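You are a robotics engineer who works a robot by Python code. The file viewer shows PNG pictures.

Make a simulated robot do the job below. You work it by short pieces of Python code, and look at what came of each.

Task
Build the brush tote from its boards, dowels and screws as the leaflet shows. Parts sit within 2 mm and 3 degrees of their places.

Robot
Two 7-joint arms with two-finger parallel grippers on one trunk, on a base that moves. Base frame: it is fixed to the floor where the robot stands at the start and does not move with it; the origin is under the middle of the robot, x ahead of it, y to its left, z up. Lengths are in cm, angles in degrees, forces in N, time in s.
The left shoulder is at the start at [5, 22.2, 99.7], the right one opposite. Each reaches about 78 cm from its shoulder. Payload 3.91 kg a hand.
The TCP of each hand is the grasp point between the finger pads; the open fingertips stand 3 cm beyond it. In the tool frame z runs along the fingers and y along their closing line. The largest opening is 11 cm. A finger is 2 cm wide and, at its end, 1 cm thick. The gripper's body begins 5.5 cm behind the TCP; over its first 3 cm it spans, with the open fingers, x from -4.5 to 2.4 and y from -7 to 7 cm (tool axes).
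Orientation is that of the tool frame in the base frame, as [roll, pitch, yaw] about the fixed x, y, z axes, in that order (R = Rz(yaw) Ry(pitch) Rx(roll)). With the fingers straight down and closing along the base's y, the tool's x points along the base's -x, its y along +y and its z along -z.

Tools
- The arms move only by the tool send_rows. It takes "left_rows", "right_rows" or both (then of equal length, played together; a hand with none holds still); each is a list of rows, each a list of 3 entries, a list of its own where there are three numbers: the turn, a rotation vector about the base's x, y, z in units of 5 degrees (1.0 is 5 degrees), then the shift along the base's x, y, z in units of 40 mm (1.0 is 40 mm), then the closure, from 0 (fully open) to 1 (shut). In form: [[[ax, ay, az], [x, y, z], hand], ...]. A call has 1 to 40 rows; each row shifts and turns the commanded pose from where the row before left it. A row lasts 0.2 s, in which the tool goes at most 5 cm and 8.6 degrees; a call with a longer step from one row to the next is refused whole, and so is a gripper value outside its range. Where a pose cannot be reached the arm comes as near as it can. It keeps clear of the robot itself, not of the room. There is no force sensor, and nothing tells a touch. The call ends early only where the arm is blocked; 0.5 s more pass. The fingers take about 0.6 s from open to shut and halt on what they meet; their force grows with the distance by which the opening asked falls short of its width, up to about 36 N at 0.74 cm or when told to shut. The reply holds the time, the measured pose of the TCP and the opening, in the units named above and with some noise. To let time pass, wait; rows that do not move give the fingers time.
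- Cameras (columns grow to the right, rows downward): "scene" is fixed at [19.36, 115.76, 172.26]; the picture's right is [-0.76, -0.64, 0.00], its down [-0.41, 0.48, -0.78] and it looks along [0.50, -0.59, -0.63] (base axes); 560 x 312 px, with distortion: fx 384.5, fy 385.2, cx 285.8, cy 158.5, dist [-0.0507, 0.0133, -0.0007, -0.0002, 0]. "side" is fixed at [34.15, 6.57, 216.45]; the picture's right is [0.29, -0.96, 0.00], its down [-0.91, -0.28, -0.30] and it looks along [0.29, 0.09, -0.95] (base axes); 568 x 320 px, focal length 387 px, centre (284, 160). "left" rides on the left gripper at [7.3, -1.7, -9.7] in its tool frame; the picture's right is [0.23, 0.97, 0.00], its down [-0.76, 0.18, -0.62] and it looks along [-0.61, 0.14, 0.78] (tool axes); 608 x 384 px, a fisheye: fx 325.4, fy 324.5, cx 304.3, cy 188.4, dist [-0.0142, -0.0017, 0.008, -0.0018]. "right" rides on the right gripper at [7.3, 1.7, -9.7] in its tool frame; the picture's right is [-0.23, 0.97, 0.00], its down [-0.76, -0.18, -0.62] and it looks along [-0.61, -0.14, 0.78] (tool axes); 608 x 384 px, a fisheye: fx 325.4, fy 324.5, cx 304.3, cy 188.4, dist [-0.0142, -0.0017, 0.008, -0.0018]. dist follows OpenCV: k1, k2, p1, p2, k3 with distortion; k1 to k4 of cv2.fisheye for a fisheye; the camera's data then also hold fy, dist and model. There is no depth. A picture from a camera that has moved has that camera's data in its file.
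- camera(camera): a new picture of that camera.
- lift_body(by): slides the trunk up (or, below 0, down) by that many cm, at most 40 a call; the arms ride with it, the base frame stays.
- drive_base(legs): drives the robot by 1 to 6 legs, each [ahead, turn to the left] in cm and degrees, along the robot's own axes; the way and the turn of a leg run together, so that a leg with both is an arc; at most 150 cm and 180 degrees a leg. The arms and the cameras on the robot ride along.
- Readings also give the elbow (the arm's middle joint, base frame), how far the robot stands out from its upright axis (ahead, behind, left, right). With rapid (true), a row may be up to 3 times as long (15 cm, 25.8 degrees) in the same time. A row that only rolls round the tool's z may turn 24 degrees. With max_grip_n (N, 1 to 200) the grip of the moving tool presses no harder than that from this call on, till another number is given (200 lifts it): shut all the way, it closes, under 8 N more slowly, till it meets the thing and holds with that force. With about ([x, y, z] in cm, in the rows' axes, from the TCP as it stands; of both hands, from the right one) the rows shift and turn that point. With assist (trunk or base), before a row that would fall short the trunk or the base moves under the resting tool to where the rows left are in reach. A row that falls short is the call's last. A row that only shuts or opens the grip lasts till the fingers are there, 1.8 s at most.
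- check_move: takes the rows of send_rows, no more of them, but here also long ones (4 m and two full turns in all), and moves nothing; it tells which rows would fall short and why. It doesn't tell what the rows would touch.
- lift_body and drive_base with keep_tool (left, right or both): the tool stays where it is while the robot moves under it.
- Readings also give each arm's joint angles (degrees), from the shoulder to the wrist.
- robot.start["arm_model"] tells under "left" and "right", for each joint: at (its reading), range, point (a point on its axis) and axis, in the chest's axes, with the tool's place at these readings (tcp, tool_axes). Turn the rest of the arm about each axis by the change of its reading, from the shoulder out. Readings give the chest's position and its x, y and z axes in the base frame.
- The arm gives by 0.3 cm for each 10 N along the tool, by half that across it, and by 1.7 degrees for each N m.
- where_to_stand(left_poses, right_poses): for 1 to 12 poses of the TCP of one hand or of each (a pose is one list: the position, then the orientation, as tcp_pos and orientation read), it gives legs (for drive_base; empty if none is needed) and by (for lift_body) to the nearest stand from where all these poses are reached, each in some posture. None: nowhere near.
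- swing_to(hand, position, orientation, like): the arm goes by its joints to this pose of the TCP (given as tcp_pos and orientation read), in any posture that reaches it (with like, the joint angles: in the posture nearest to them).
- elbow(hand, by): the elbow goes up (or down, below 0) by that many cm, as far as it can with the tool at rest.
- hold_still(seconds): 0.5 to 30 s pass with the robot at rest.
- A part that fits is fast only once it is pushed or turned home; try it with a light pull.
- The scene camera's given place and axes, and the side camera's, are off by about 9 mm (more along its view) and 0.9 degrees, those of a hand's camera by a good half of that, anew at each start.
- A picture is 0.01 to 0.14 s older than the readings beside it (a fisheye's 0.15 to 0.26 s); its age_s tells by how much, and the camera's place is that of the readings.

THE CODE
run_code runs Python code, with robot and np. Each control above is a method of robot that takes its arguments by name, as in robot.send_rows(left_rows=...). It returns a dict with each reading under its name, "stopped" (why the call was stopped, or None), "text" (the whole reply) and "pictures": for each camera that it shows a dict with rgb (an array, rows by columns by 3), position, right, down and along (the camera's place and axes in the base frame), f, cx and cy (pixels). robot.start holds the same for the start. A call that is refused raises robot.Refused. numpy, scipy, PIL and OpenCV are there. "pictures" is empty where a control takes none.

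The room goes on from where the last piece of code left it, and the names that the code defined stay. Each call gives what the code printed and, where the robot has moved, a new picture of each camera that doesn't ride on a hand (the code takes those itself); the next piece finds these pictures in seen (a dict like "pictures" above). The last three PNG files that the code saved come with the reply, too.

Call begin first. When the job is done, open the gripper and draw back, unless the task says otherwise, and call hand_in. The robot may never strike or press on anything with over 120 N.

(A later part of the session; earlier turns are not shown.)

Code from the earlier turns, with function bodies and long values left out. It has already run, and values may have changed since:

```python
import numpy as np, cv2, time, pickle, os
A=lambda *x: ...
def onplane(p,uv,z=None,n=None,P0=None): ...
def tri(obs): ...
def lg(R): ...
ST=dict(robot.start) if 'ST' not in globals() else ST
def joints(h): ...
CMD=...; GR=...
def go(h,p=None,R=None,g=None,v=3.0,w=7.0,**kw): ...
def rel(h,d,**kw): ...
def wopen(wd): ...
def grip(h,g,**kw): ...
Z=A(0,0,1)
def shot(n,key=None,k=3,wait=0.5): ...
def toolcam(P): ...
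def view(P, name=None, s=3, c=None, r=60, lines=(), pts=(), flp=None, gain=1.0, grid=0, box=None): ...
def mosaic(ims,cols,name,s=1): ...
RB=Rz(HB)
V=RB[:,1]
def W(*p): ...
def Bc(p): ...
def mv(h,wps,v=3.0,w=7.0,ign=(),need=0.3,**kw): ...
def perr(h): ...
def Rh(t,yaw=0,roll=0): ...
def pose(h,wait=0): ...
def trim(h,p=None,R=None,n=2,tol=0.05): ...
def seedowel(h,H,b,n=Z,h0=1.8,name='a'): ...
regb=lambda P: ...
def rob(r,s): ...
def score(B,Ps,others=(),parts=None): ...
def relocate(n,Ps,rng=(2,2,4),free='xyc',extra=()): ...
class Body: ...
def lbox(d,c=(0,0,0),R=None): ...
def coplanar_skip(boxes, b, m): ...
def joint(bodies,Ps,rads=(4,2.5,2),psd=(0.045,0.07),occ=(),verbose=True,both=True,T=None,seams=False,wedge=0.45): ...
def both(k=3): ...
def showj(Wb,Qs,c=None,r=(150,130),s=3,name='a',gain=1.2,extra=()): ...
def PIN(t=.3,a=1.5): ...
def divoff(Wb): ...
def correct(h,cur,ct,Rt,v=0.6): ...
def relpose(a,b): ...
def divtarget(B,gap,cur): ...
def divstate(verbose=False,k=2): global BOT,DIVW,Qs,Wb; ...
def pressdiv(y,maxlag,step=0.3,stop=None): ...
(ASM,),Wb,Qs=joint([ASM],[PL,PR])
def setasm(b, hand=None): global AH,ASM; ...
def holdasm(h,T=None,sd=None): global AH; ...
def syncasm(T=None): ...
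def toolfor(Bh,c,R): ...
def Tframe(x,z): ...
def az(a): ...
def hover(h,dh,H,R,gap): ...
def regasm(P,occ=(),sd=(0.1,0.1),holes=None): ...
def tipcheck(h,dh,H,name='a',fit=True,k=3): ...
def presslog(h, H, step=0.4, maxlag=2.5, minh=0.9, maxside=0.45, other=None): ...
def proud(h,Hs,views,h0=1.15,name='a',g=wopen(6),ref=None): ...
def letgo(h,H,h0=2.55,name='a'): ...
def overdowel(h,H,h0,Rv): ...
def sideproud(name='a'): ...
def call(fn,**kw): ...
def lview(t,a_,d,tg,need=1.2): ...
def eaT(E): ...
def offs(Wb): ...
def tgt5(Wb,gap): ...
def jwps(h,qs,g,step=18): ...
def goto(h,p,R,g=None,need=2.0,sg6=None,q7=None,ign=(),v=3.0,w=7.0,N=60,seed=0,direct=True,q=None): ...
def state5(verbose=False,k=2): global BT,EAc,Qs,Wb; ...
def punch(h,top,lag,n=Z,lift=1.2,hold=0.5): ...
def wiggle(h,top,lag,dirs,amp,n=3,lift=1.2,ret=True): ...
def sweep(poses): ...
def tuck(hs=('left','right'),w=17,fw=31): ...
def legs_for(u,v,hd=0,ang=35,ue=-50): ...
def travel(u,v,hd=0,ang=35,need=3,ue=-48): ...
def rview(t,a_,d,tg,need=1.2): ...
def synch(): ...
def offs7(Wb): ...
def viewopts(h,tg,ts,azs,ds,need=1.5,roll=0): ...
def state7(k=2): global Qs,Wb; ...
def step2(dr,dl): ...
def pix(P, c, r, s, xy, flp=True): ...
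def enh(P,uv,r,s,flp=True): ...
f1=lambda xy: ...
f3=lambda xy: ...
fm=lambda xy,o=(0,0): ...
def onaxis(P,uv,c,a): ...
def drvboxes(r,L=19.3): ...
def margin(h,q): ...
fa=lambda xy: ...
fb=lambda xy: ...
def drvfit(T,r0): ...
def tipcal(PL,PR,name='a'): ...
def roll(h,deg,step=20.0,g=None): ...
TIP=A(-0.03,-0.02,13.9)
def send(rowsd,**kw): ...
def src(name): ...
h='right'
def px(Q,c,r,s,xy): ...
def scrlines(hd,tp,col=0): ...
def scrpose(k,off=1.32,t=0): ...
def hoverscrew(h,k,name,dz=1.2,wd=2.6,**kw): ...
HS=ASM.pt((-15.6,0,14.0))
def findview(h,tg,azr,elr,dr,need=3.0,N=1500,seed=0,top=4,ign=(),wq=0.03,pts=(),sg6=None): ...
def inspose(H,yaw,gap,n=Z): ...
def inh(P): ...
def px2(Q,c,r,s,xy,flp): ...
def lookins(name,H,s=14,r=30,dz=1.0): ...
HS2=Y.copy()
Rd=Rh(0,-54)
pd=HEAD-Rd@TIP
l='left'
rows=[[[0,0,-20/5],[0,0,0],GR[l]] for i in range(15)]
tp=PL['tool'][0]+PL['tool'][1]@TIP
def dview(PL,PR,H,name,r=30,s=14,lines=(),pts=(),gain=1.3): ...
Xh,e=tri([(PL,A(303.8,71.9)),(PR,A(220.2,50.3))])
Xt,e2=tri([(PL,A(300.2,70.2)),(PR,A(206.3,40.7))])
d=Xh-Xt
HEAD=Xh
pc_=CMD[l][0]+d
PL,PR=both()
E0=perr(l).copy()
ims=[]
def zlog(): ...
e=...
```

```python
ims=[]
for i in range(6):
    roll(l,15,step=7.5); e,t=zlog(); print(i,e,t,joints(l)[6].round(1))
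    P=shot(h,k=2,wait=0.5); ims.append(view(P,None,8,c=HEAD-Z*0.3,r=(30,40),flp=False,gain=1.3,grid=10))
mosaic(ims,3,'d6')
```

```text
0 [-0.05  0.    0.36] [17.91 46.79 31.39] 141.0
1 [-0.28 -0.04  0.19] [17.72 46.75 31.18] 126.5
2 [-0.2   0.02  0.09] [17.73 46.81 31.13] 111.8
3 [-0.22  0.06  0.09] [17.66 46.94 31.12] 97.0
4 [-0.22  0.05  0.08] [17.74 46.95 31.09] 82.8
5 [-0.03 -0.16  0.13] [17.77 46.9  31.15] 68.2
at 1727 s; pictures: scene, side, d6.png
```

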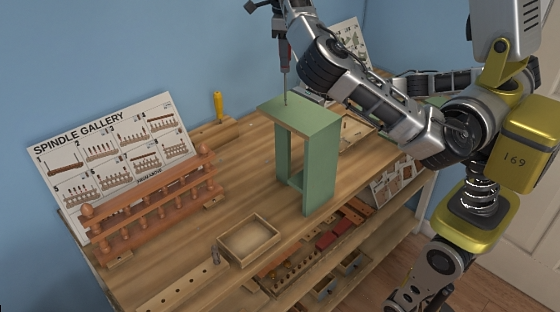

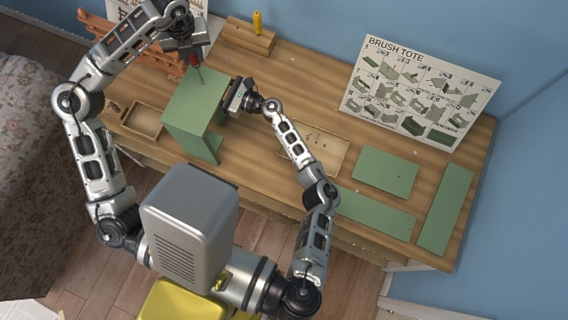

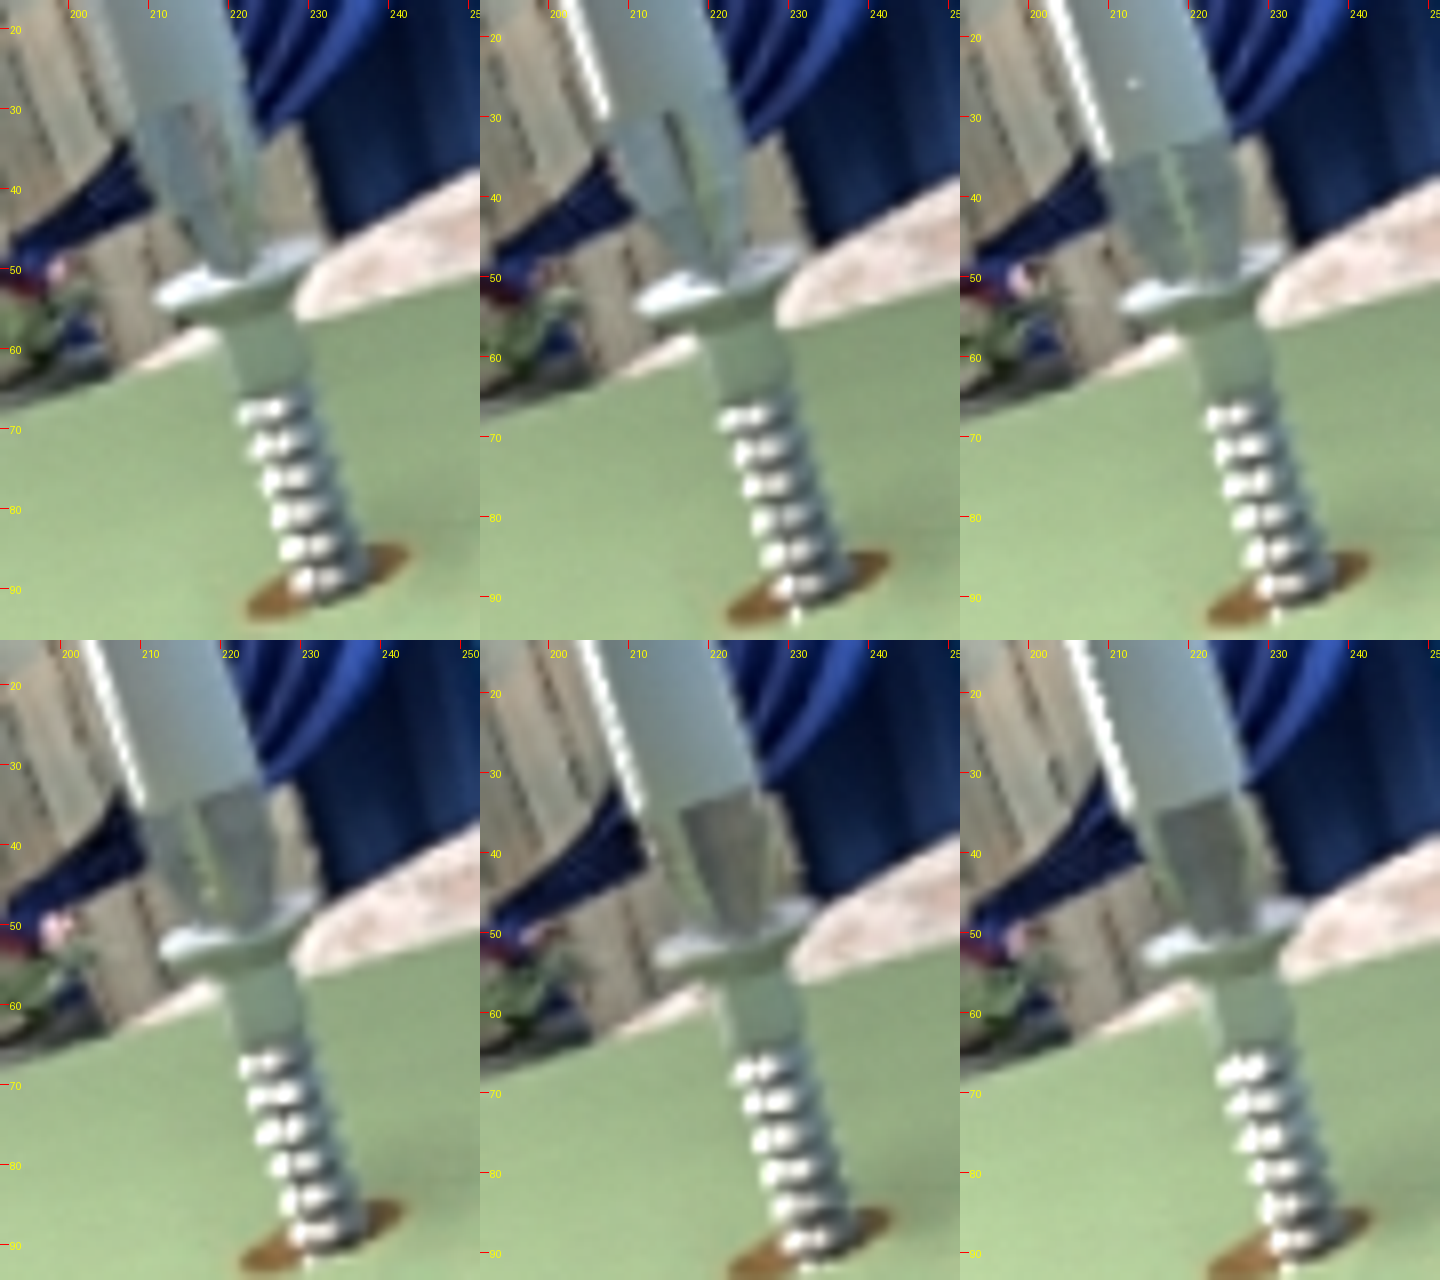

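```python
def stroke(deg,step=15.0,dz=0.0):
    n=int(np.ceil(abs(deg)/step)); z=CMD[l][1][:,2]
    return send({l:[[[float(a) for a in z*deg/n/5],[float(a) for a in z*dz/n/4],GR[l]] for i in range(n)]})
def snap(ims,H=None,s=8,r=(30,40)):
    P=shot(h,k=2,wait=0.5); ims.append(view(P,None,s,c=HEAD-Z*0.5 if H is None else H,r=r,flp=False,gain=1.3,grid=10)); return P
def rep(tag=''):
    e,t=zlog(); ea=lg(CMD[l][1]@pose(l)[1].T)@RB; print(tag,'lag',e,'tip',t,'q7 %.0f'%joints(l)[6],'ang err',ea,'R',(perr(h)-ER)@RB,ST['left_grip_width'])
ER=perr(h).copy(); ims=[]
rel(l,-Z*0.5,v=0.5); snap(ims); rep('pressed')
for i in range(2):
    stroke(105,12); snap(ims); rep(i)
mosaic(ims,3,'d7')
```

```text
pressed lag [-0.24 -0.02  0.57] tip [17.73 46.91 31.13] q7 68 ang err [-0.2  -0.19  0.06] R [-0.02 -0.01  0.  ] 2.69
0 lag [-0.03  0.08  0.57] tip [17.88 47.09 31.11] q7 -37 ang err [-0.54 -0.26  0.16] R [-0.01 -0.05  0.  ] 2.69
1 lag [-0.07  0.11  0.5 ] tip [17.82 47.04 31.07] q7 -142 ang err [-0.34  0.03 -0.11] R [-0.03 -0.04  0.  ] 2.69
at 1733 s; pictures: scene, side, d7.png
```

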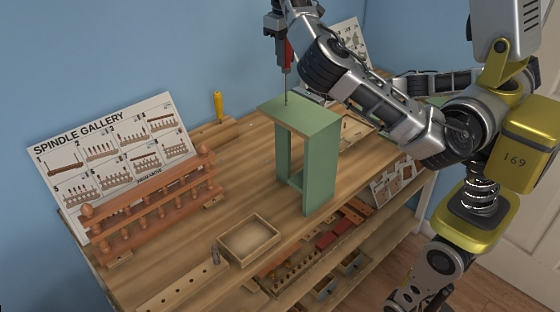

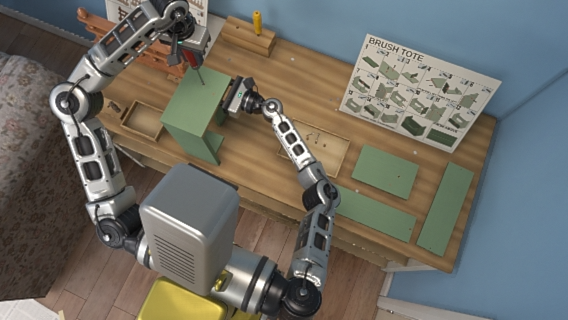

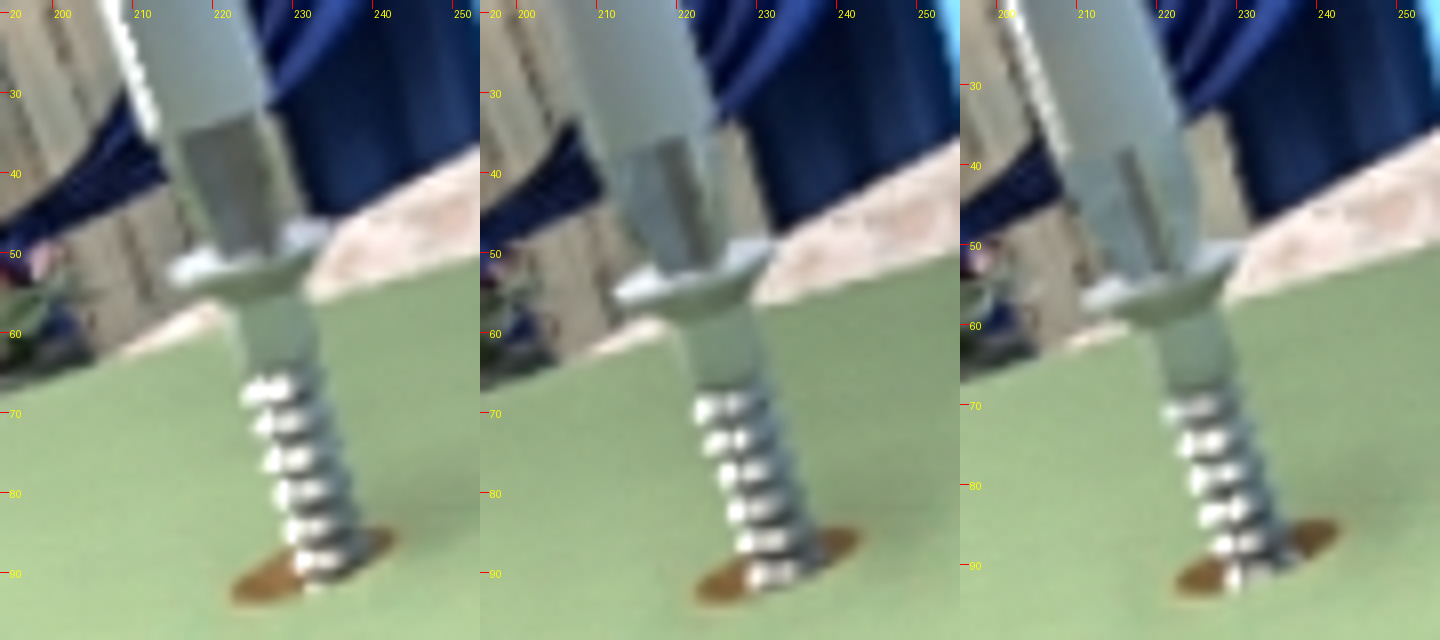

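```python
ims=ims[-1:]
stroke(-145,12); snap(ims); rep('back1')
stroke(-145,12); snap(ims); rep('back2')
mosaic(ims,3,'d8')
```

```text
back1 lag [-0.14  0.04  0.54] tip [17.7  47.1  31.06] q7 -2 ang err [-0.36 -0.54  0.26] R [-0.02 -0.04  0.  ] 2.69
back2 lag [-0.1   0.15  0.5 ] tip [17.79 47.   31.09] q7 140 ang err [-0.2  -0.25  0.25] R [-0.02 -0.03  0.  ] 2.69
at 1740 s; pictures: scene, side, d8.png
```

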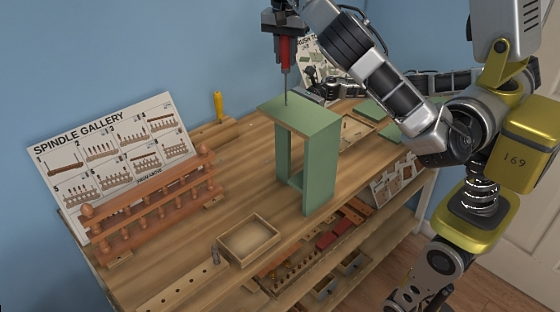

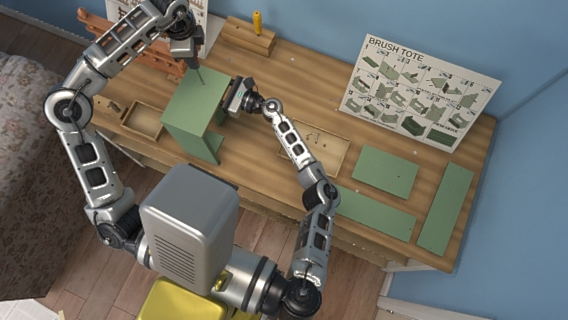

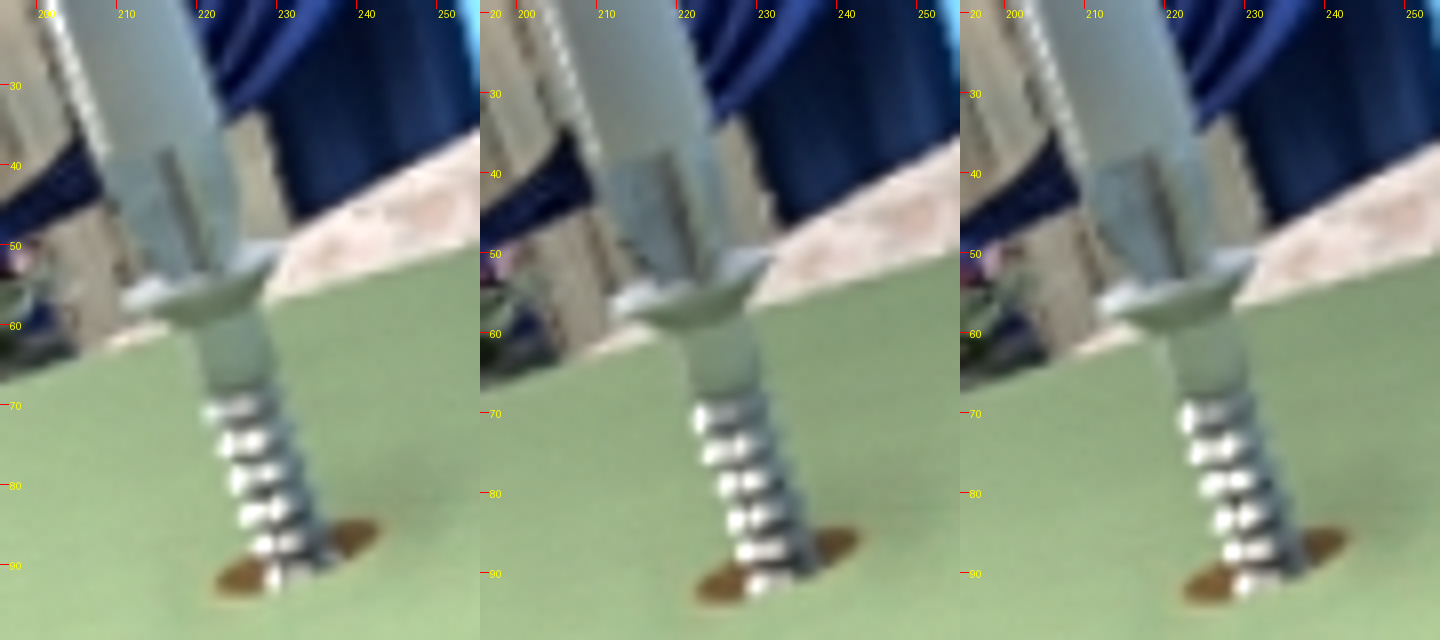

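```python
def cycle(n,ims,lag=0.75,pitch=0.18,H=None,step=18):
    for i in range(n):
        e,t=zlog(); dz=np.clip(lag-e@(-(CMD[l][1][:,2]@RB)),-0.3,0.3)
        if abs(dz)>0.08: rel(l,CMD[l][1][:,2]*dz,v=0.5)
        a=joints(l)[6]+142; stroke(a,step,a/360*pitch); rep('%d +%.0f'%(i,a)); snap(ims,H)
        stroke(-(145-joints(l)[6]),22)
ims=[]; cycle(6,ims,H=HEAD-Z*0.9); mosaic(ims,3,'d9'); print(joints(l).round(0))
```

```text
0 +282 lag [-0.14  0.06  0.72] tip [17.74 46.9  30.91] q7 -133 ang err [-0.21 -0.38 -0.07] R [-0.01 -0.06  0.  ] 2.69
1 +279 lag [-0.19  0.05  0.72] tip [17.61 46.94 30.74] q7 -134 ang err [-0.31 -0.43 -0.1 ] R [ 0.01 -0.17  0.06] 2.69
2 +278 lag [-0.36  0.07  0.82] tip [17.6  46.98 30.58] q7 -132 ang err [-0.45 -0.23 -0.28] R [-0.   -0.18  0.06] 2.69
3 +278 lag [-0.25  0.    0.85] tip [17.6  46.89 30.45] q7 -133 ang err [-0.22 -0.28 -0.46] R [-0.   -0.18  0.06] 2.69
4 +278 lag [-0.31  0.09  0.63] tip [17.62 46.95 30.29] q7 -132 ang err [-0.31 -0.28 -0.56] R [ 0.01 -0.18  0.06] 2.69
5 +278 lag [-0.28  0.06  0.58] tip [17.63 46.94 30.06] q7 -132 ang err [-0.45 -0.39 -0.78] R [-0.   -0.17  0.06] 2.69
[ 140.   30. -130.   69.  -48.   98.  136.]
at 1784 s; pictures: scene, side, d9.png
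```

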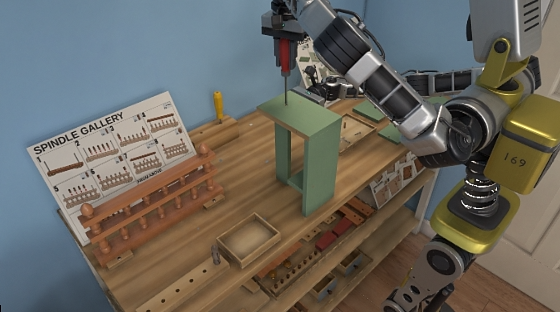

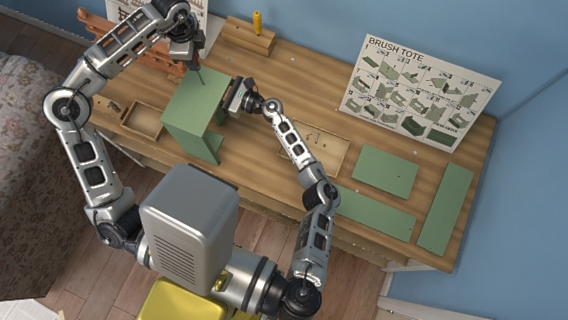

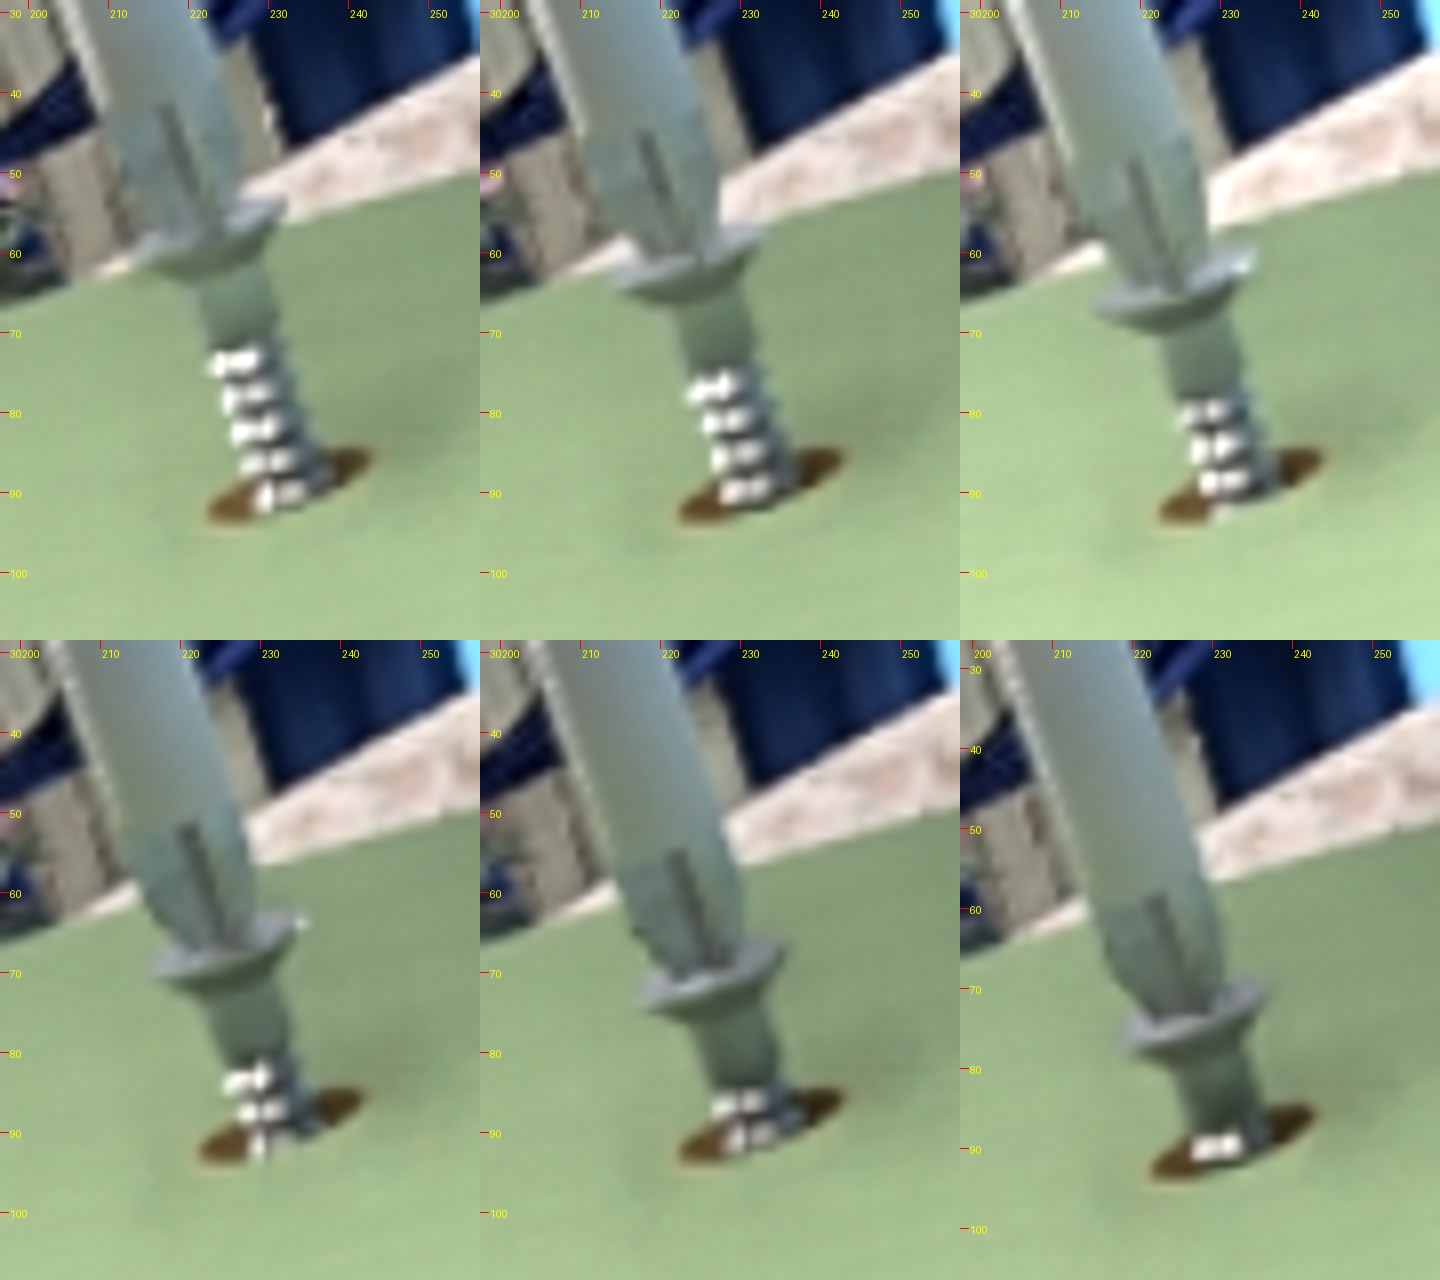

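```python
ims=[]; cycle(4,ims,lag=1.1,H=HEAD-Z*1.3); mosaic(ims,4,'e1'); print(joints(l).round(0))
```

```text
0 +278 lag [-0.36 -0.07  0.87] tip [17.66 46.86 29.89] q7 -132 ang err [-0.33  0.04 -0.79] R [ 0.   -0.2   0.06] 2.69
1 +278 lag [-0.4   0.06  1.09] tip [17.56 46.85 29.76] q7 -133 ang err [ 0.03 -0.26 -1.  ] R [ 0.   -0.2   0.06] 2.7
2 +278 lag [-0.34  0.09  0.84] tip [17.55 46.89 29.49] q7 -133 ang err [-0.08 -0.24 -1.25] R [ 0.   -0.2   0.06] 2.69
3 +279 lag [-0.27  0.13  1.05] tip [17.63 46.93 29.29] q7 -134 ang err [ 0.02 -0.22 -1.03] R [ 0.   -0.2   0.06] 2.7
[ 139.   31. -127.   71.  -50.   98.  137.]
at 1815 s; pictures: scene, side, e1.png
```

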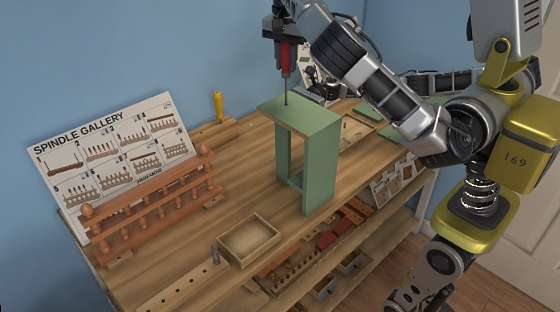

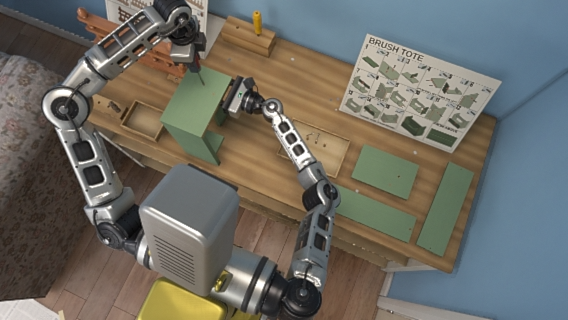

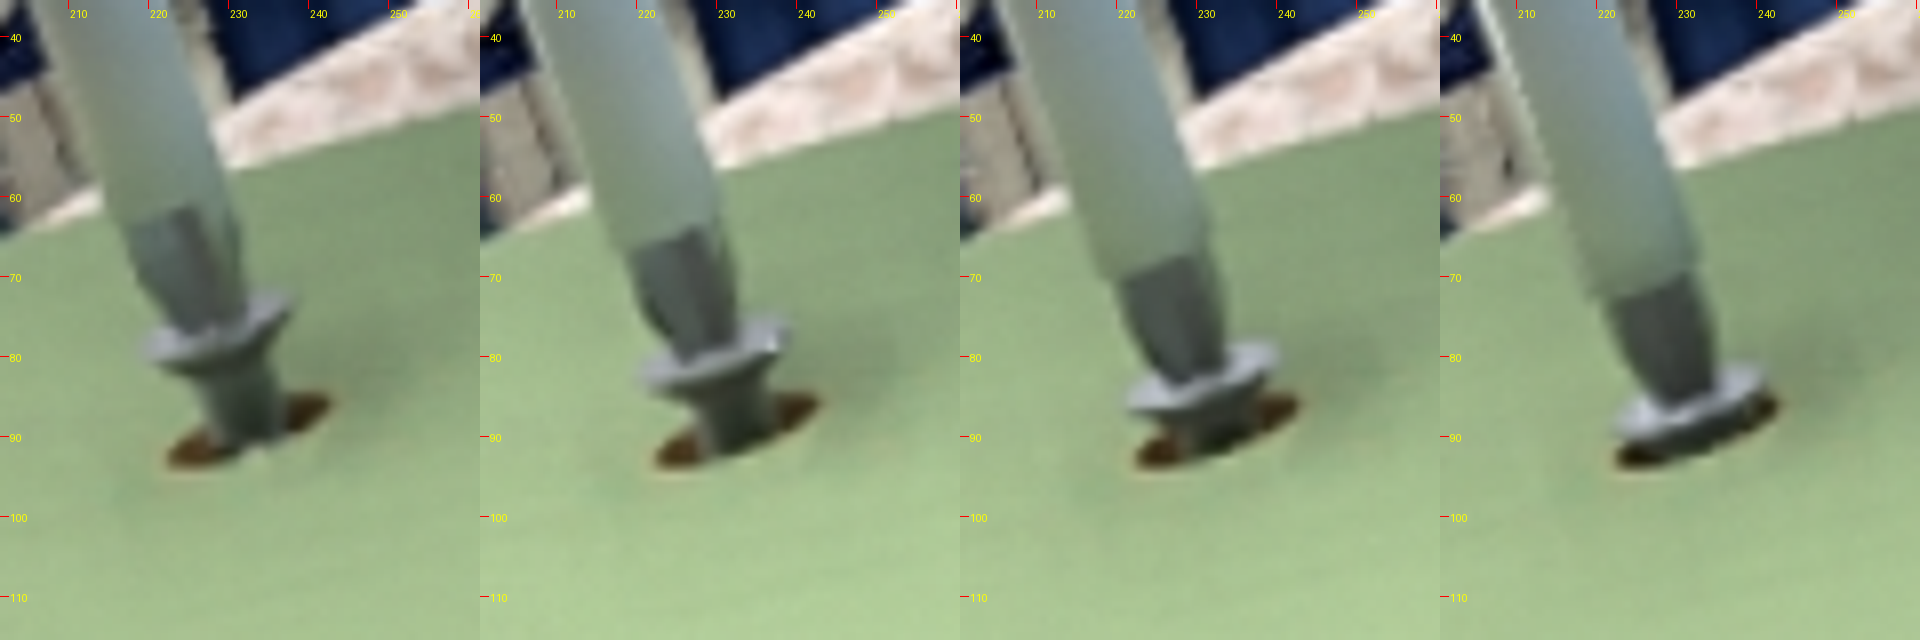

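```python
def tq(n=3):
    z=CMD[l][1][:,2]; return float(np.mean([lg(CMD[l][1]@pose(l)[1].T)@z for i in range(n)]))
ims=[]; print('free',tq())
stroke(200,15,0.1); print(tq()); rep(); snap(ims,HEAD-Z*1.6,s=12,r=20)
stroke(-(145-joints(l)[6]),22); t0=tq(); print('free',t0)
for i in range(8):
    stroke(30,10,0.015); t=tq(); print(i,round(t,2),zlog()[0]); 
    if i%2 or t>1.9: snap(ims,HEAD-Z*1.6,s=12,r=20)
    if t>1.9: break
mosaic(ims[-4:],4,'e2')
```

```text
free 0.33044811198640694
0.9252225165065928
 lag [-0.23 -0.07  1.02] tip [17.84 46.82 29.14] q7 -55 ang err [ 0.    0.22 -0.93] R [-0.01 -0.2   0.06] 2.69
free 0.06325636382885148
0 1.12 [-0.2  -0.08  1.02]
1 1.17 [-0.3  -0.07  0.95]
2 1.19 [-0.25 -0.11  0.94]
3 1.24 [-0.26 -0.12  0.84]
4 1.78 [-0.14  0.02  0.98]
5 1.73 [-0.17 -0.1   0.91]
6 0.25 [-0.45 -0.11  1.1 ]
7 0.56 [-0.43 -0.05  1.06]
at 1832 s; pictures: scene, side, e2.png
```

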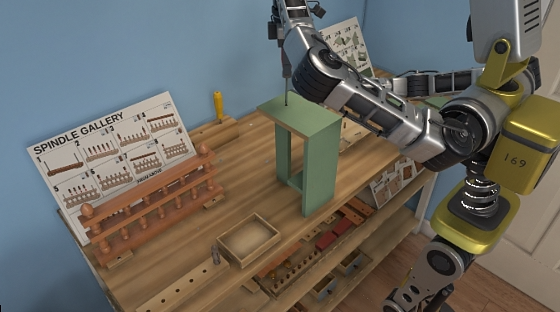

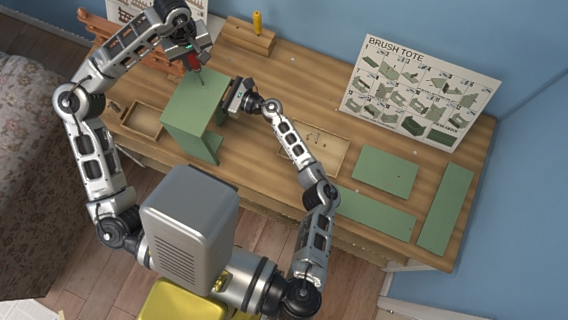

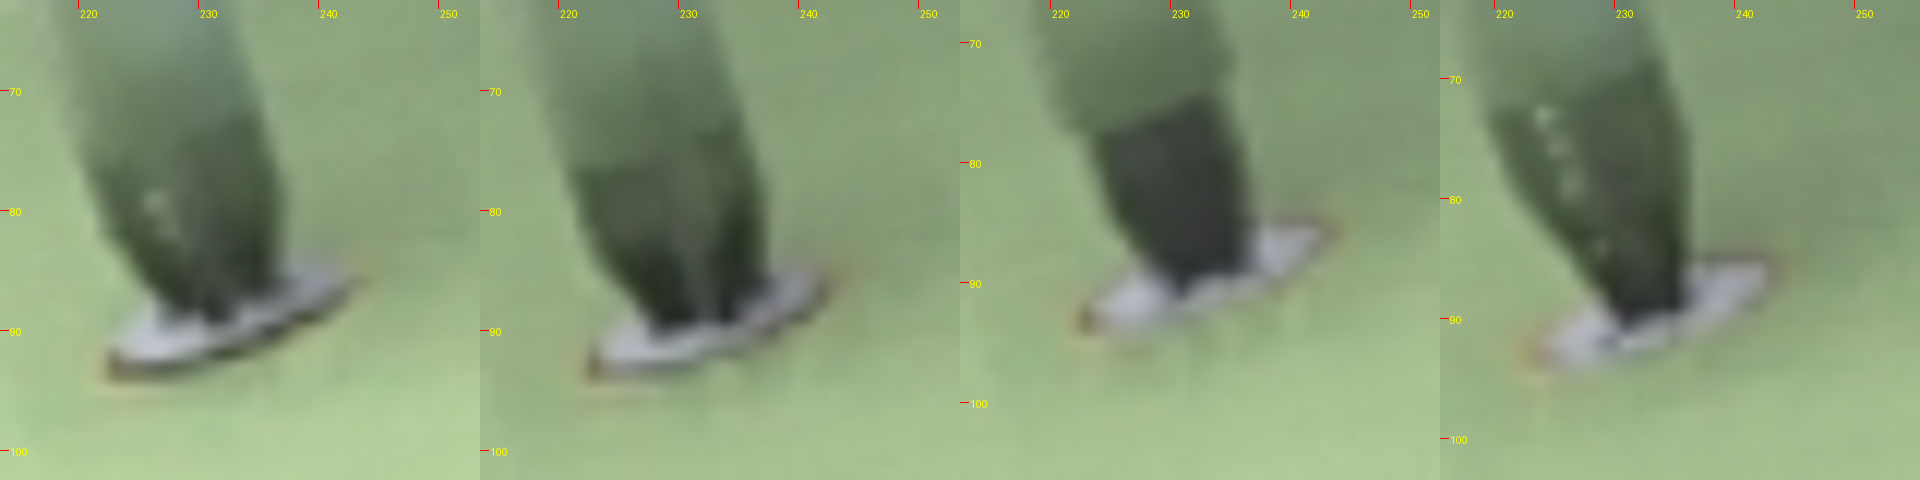

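```python
rel(l,Z*1.0,v=0.5); rel(l,Z*2.0,v=1); stroke(-(140-joints(l)[6]),22)
PL,PR=both(); H0=HS2+0
dview(PL,PR,HS,'e3',r=24,s=18); tp=PL['tool'][0]+PL['tool'][1]@TIP
mosaic([view(Q,None,10,c=tp,r=35,flp=False,gain=1.2,pts=[tp],grid=10) for Q in (PL,PR)],2,'e4'); print(Bc(tp))
```

```text
[17.96 46.85 30.87]
at 1836 s; pictures: scene, side, e3.png, e4.png
```

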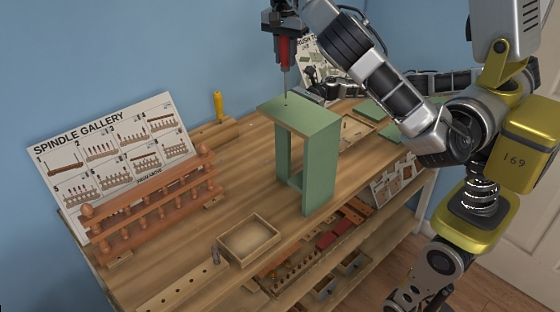

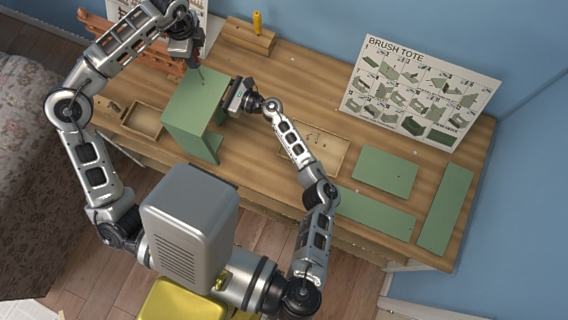

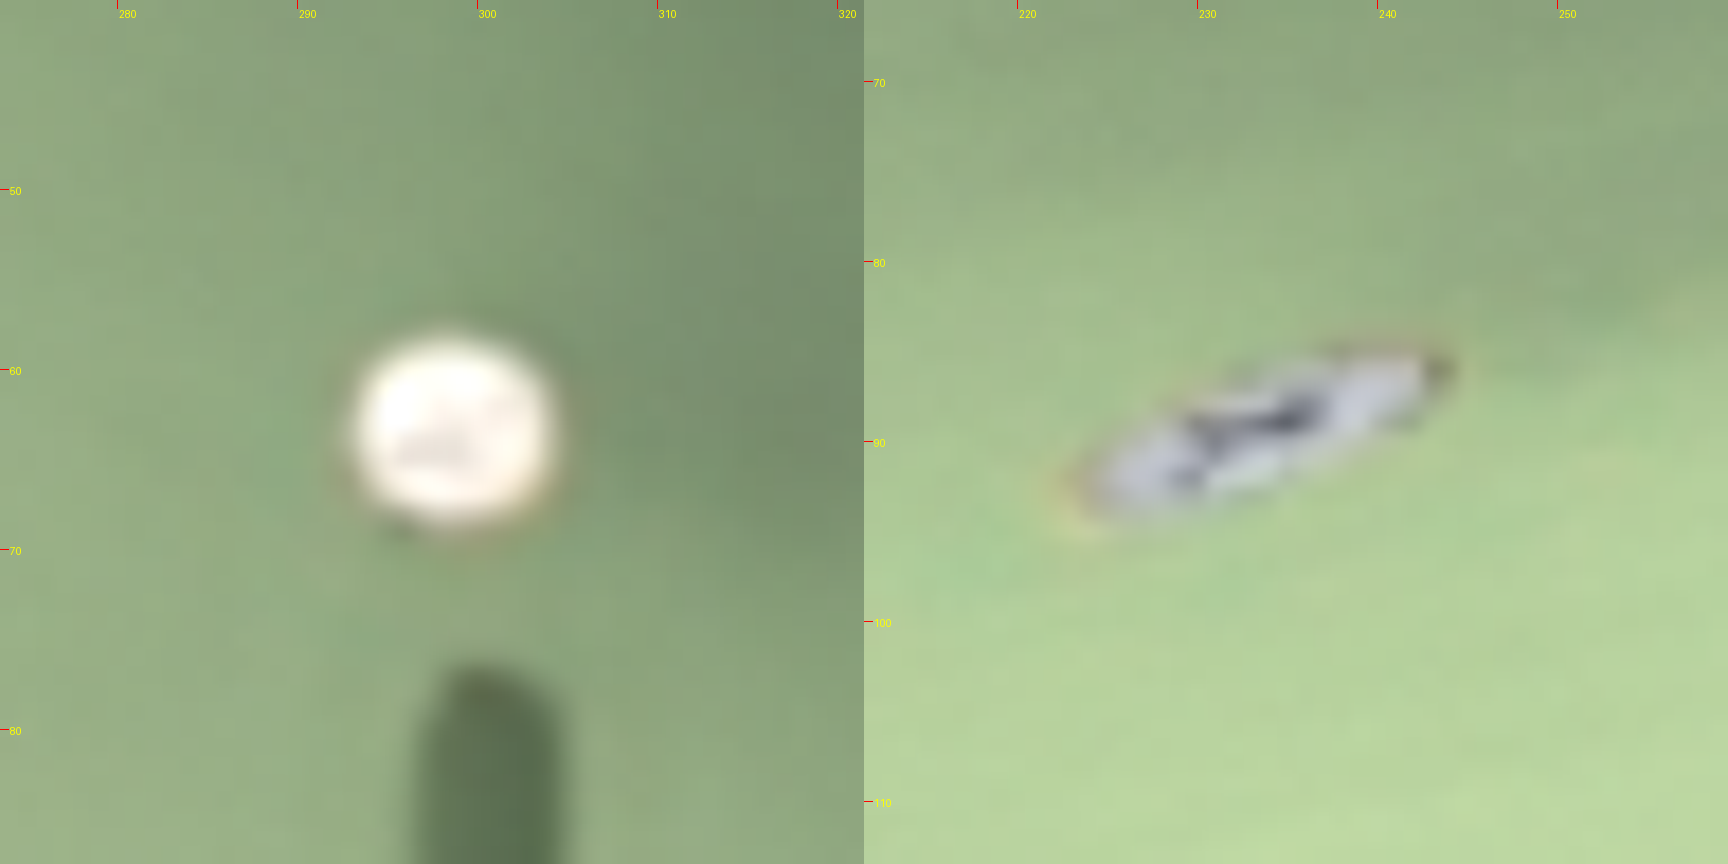

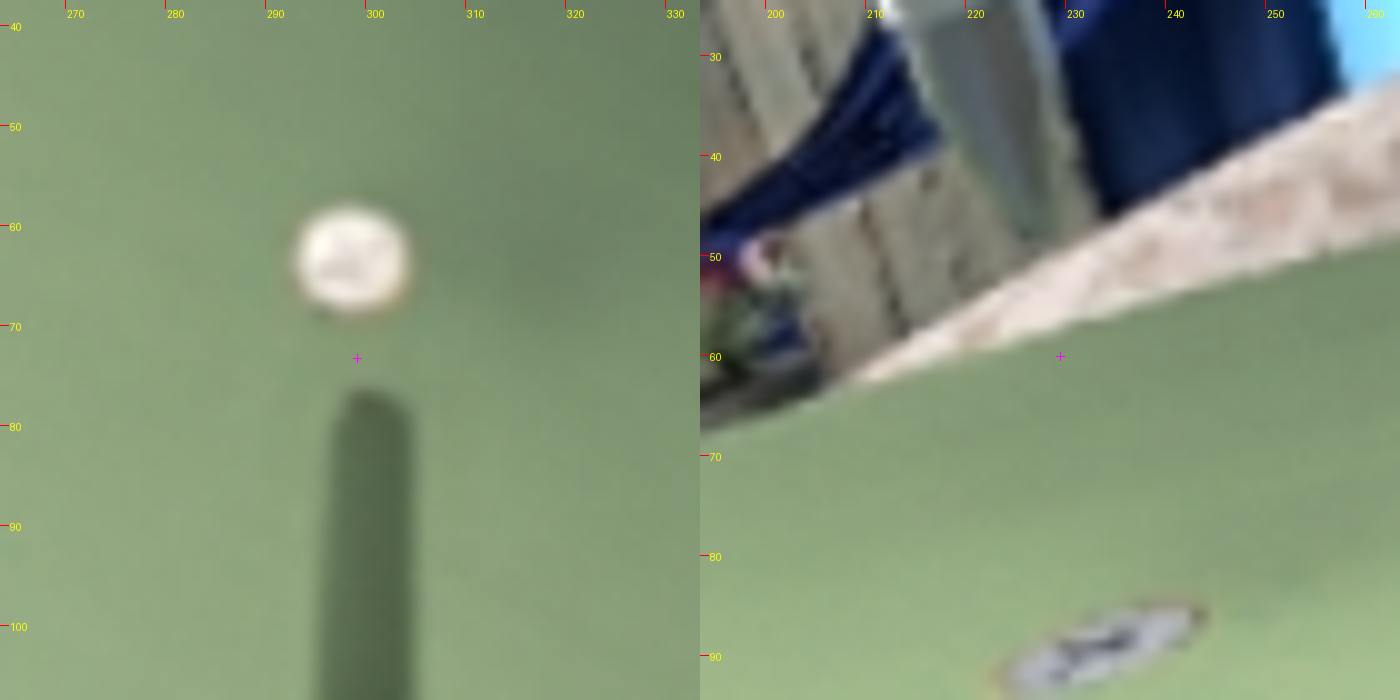

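```python
Xt,e=tri([(PL,A(300.3,77.0)),(PR,A(227.6,48.8))]); Xs,e2=tri([(PL,A(298.6,63.4)),(PR,A(233.4,89.2))])
pl,Rl=PL['tool']; print(Bc(Xt),e,Bc(Xs),e2,Rl.T@(Xt-pl))
TIPPIX=A(300.3,77.0); Xl=onplane(toolcam(PL),TIPPIX,n=A(0,0,1),P0=A(0,0,(Rl.T@(Xt-pl))[2]))[0]; print(Xl); TIP=Xl
mv(l,[(CMD[l][0]+Z*1.5+V*10,CMD[l][1],None),(W(8,70,36),Rh(12,-60),None)],need=1.5,v=2.5)
grip(h,wopen(6.0)); grip(h,wopen(7.5)); mv(h,[(CMD[h][0]-V*12,CMD[h][1],None)],v=2)
P=shot(h); b=ASM; b.sd=PIN(.3,1); L_,Wb,Qs=joint([b],[P]); setasm(Body(Wb[0].c,Wb[0].R,ASM.boxes,ASM.rods,ASM.holes,PIN(.3,1)))
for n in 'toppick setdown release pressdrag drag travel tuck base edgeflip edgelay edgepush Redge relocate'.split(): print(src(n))
```

```text
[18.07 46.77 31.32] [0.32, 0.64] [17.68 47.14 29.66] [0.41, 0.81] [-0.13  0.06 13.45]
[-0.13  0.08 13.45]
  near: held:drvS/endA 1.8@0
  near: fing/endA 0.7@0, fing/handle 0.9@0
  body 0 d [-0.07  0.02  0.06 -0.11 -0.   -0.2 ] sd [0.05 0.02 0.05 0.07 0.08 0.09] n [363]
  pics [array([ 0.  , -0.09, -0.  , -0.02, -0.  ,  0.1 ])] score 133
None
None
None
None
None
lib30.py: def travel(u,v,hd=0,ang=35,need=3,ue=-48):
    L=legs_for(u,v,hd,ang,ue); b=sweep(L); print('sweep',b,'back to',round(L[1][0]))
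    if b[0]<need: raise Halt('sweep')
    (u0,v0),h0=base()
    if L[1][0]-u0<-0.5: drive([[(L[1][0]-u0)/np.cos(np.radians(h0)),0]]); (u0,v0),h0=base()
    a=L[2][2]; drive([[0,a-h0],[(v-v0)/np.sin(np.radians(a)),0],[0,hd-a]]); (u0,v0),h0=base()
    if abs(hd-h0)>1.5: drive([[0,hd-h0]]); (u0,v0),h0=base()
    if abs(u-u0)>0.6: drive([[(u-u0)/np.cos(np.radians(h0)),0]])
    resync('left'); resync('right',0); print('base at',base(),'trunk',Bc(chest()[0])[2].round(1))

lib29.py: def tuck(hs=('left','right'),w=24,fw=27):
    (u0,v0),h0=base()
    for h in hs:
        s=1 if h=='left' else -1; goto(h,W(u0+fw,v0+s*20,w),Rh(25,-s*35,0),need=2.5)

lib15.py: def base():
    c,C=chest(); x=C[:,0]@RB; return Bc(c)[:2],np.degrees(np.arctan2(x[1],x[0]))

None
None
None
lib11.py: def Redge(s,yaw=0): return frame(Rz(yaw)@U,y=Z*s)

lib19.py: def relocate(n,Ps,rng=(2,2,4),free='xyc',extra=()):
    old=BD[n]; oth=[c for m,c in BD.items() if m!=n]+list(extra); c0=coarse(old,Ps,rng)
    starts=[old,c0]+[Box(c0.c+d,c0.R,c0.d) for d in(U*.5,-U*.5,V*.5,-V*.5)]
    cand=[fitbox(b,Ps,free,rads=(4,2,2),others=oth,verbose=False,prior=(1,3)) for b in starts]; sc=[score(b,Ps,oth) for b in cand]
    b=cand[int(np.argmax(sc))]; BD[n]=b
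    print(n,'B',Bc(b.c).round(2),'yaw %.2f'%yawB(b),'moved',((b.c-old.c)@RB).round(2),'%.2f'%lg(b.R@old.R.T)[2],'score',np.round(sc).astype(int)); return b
at 1843 s; pictures: scene, side
```

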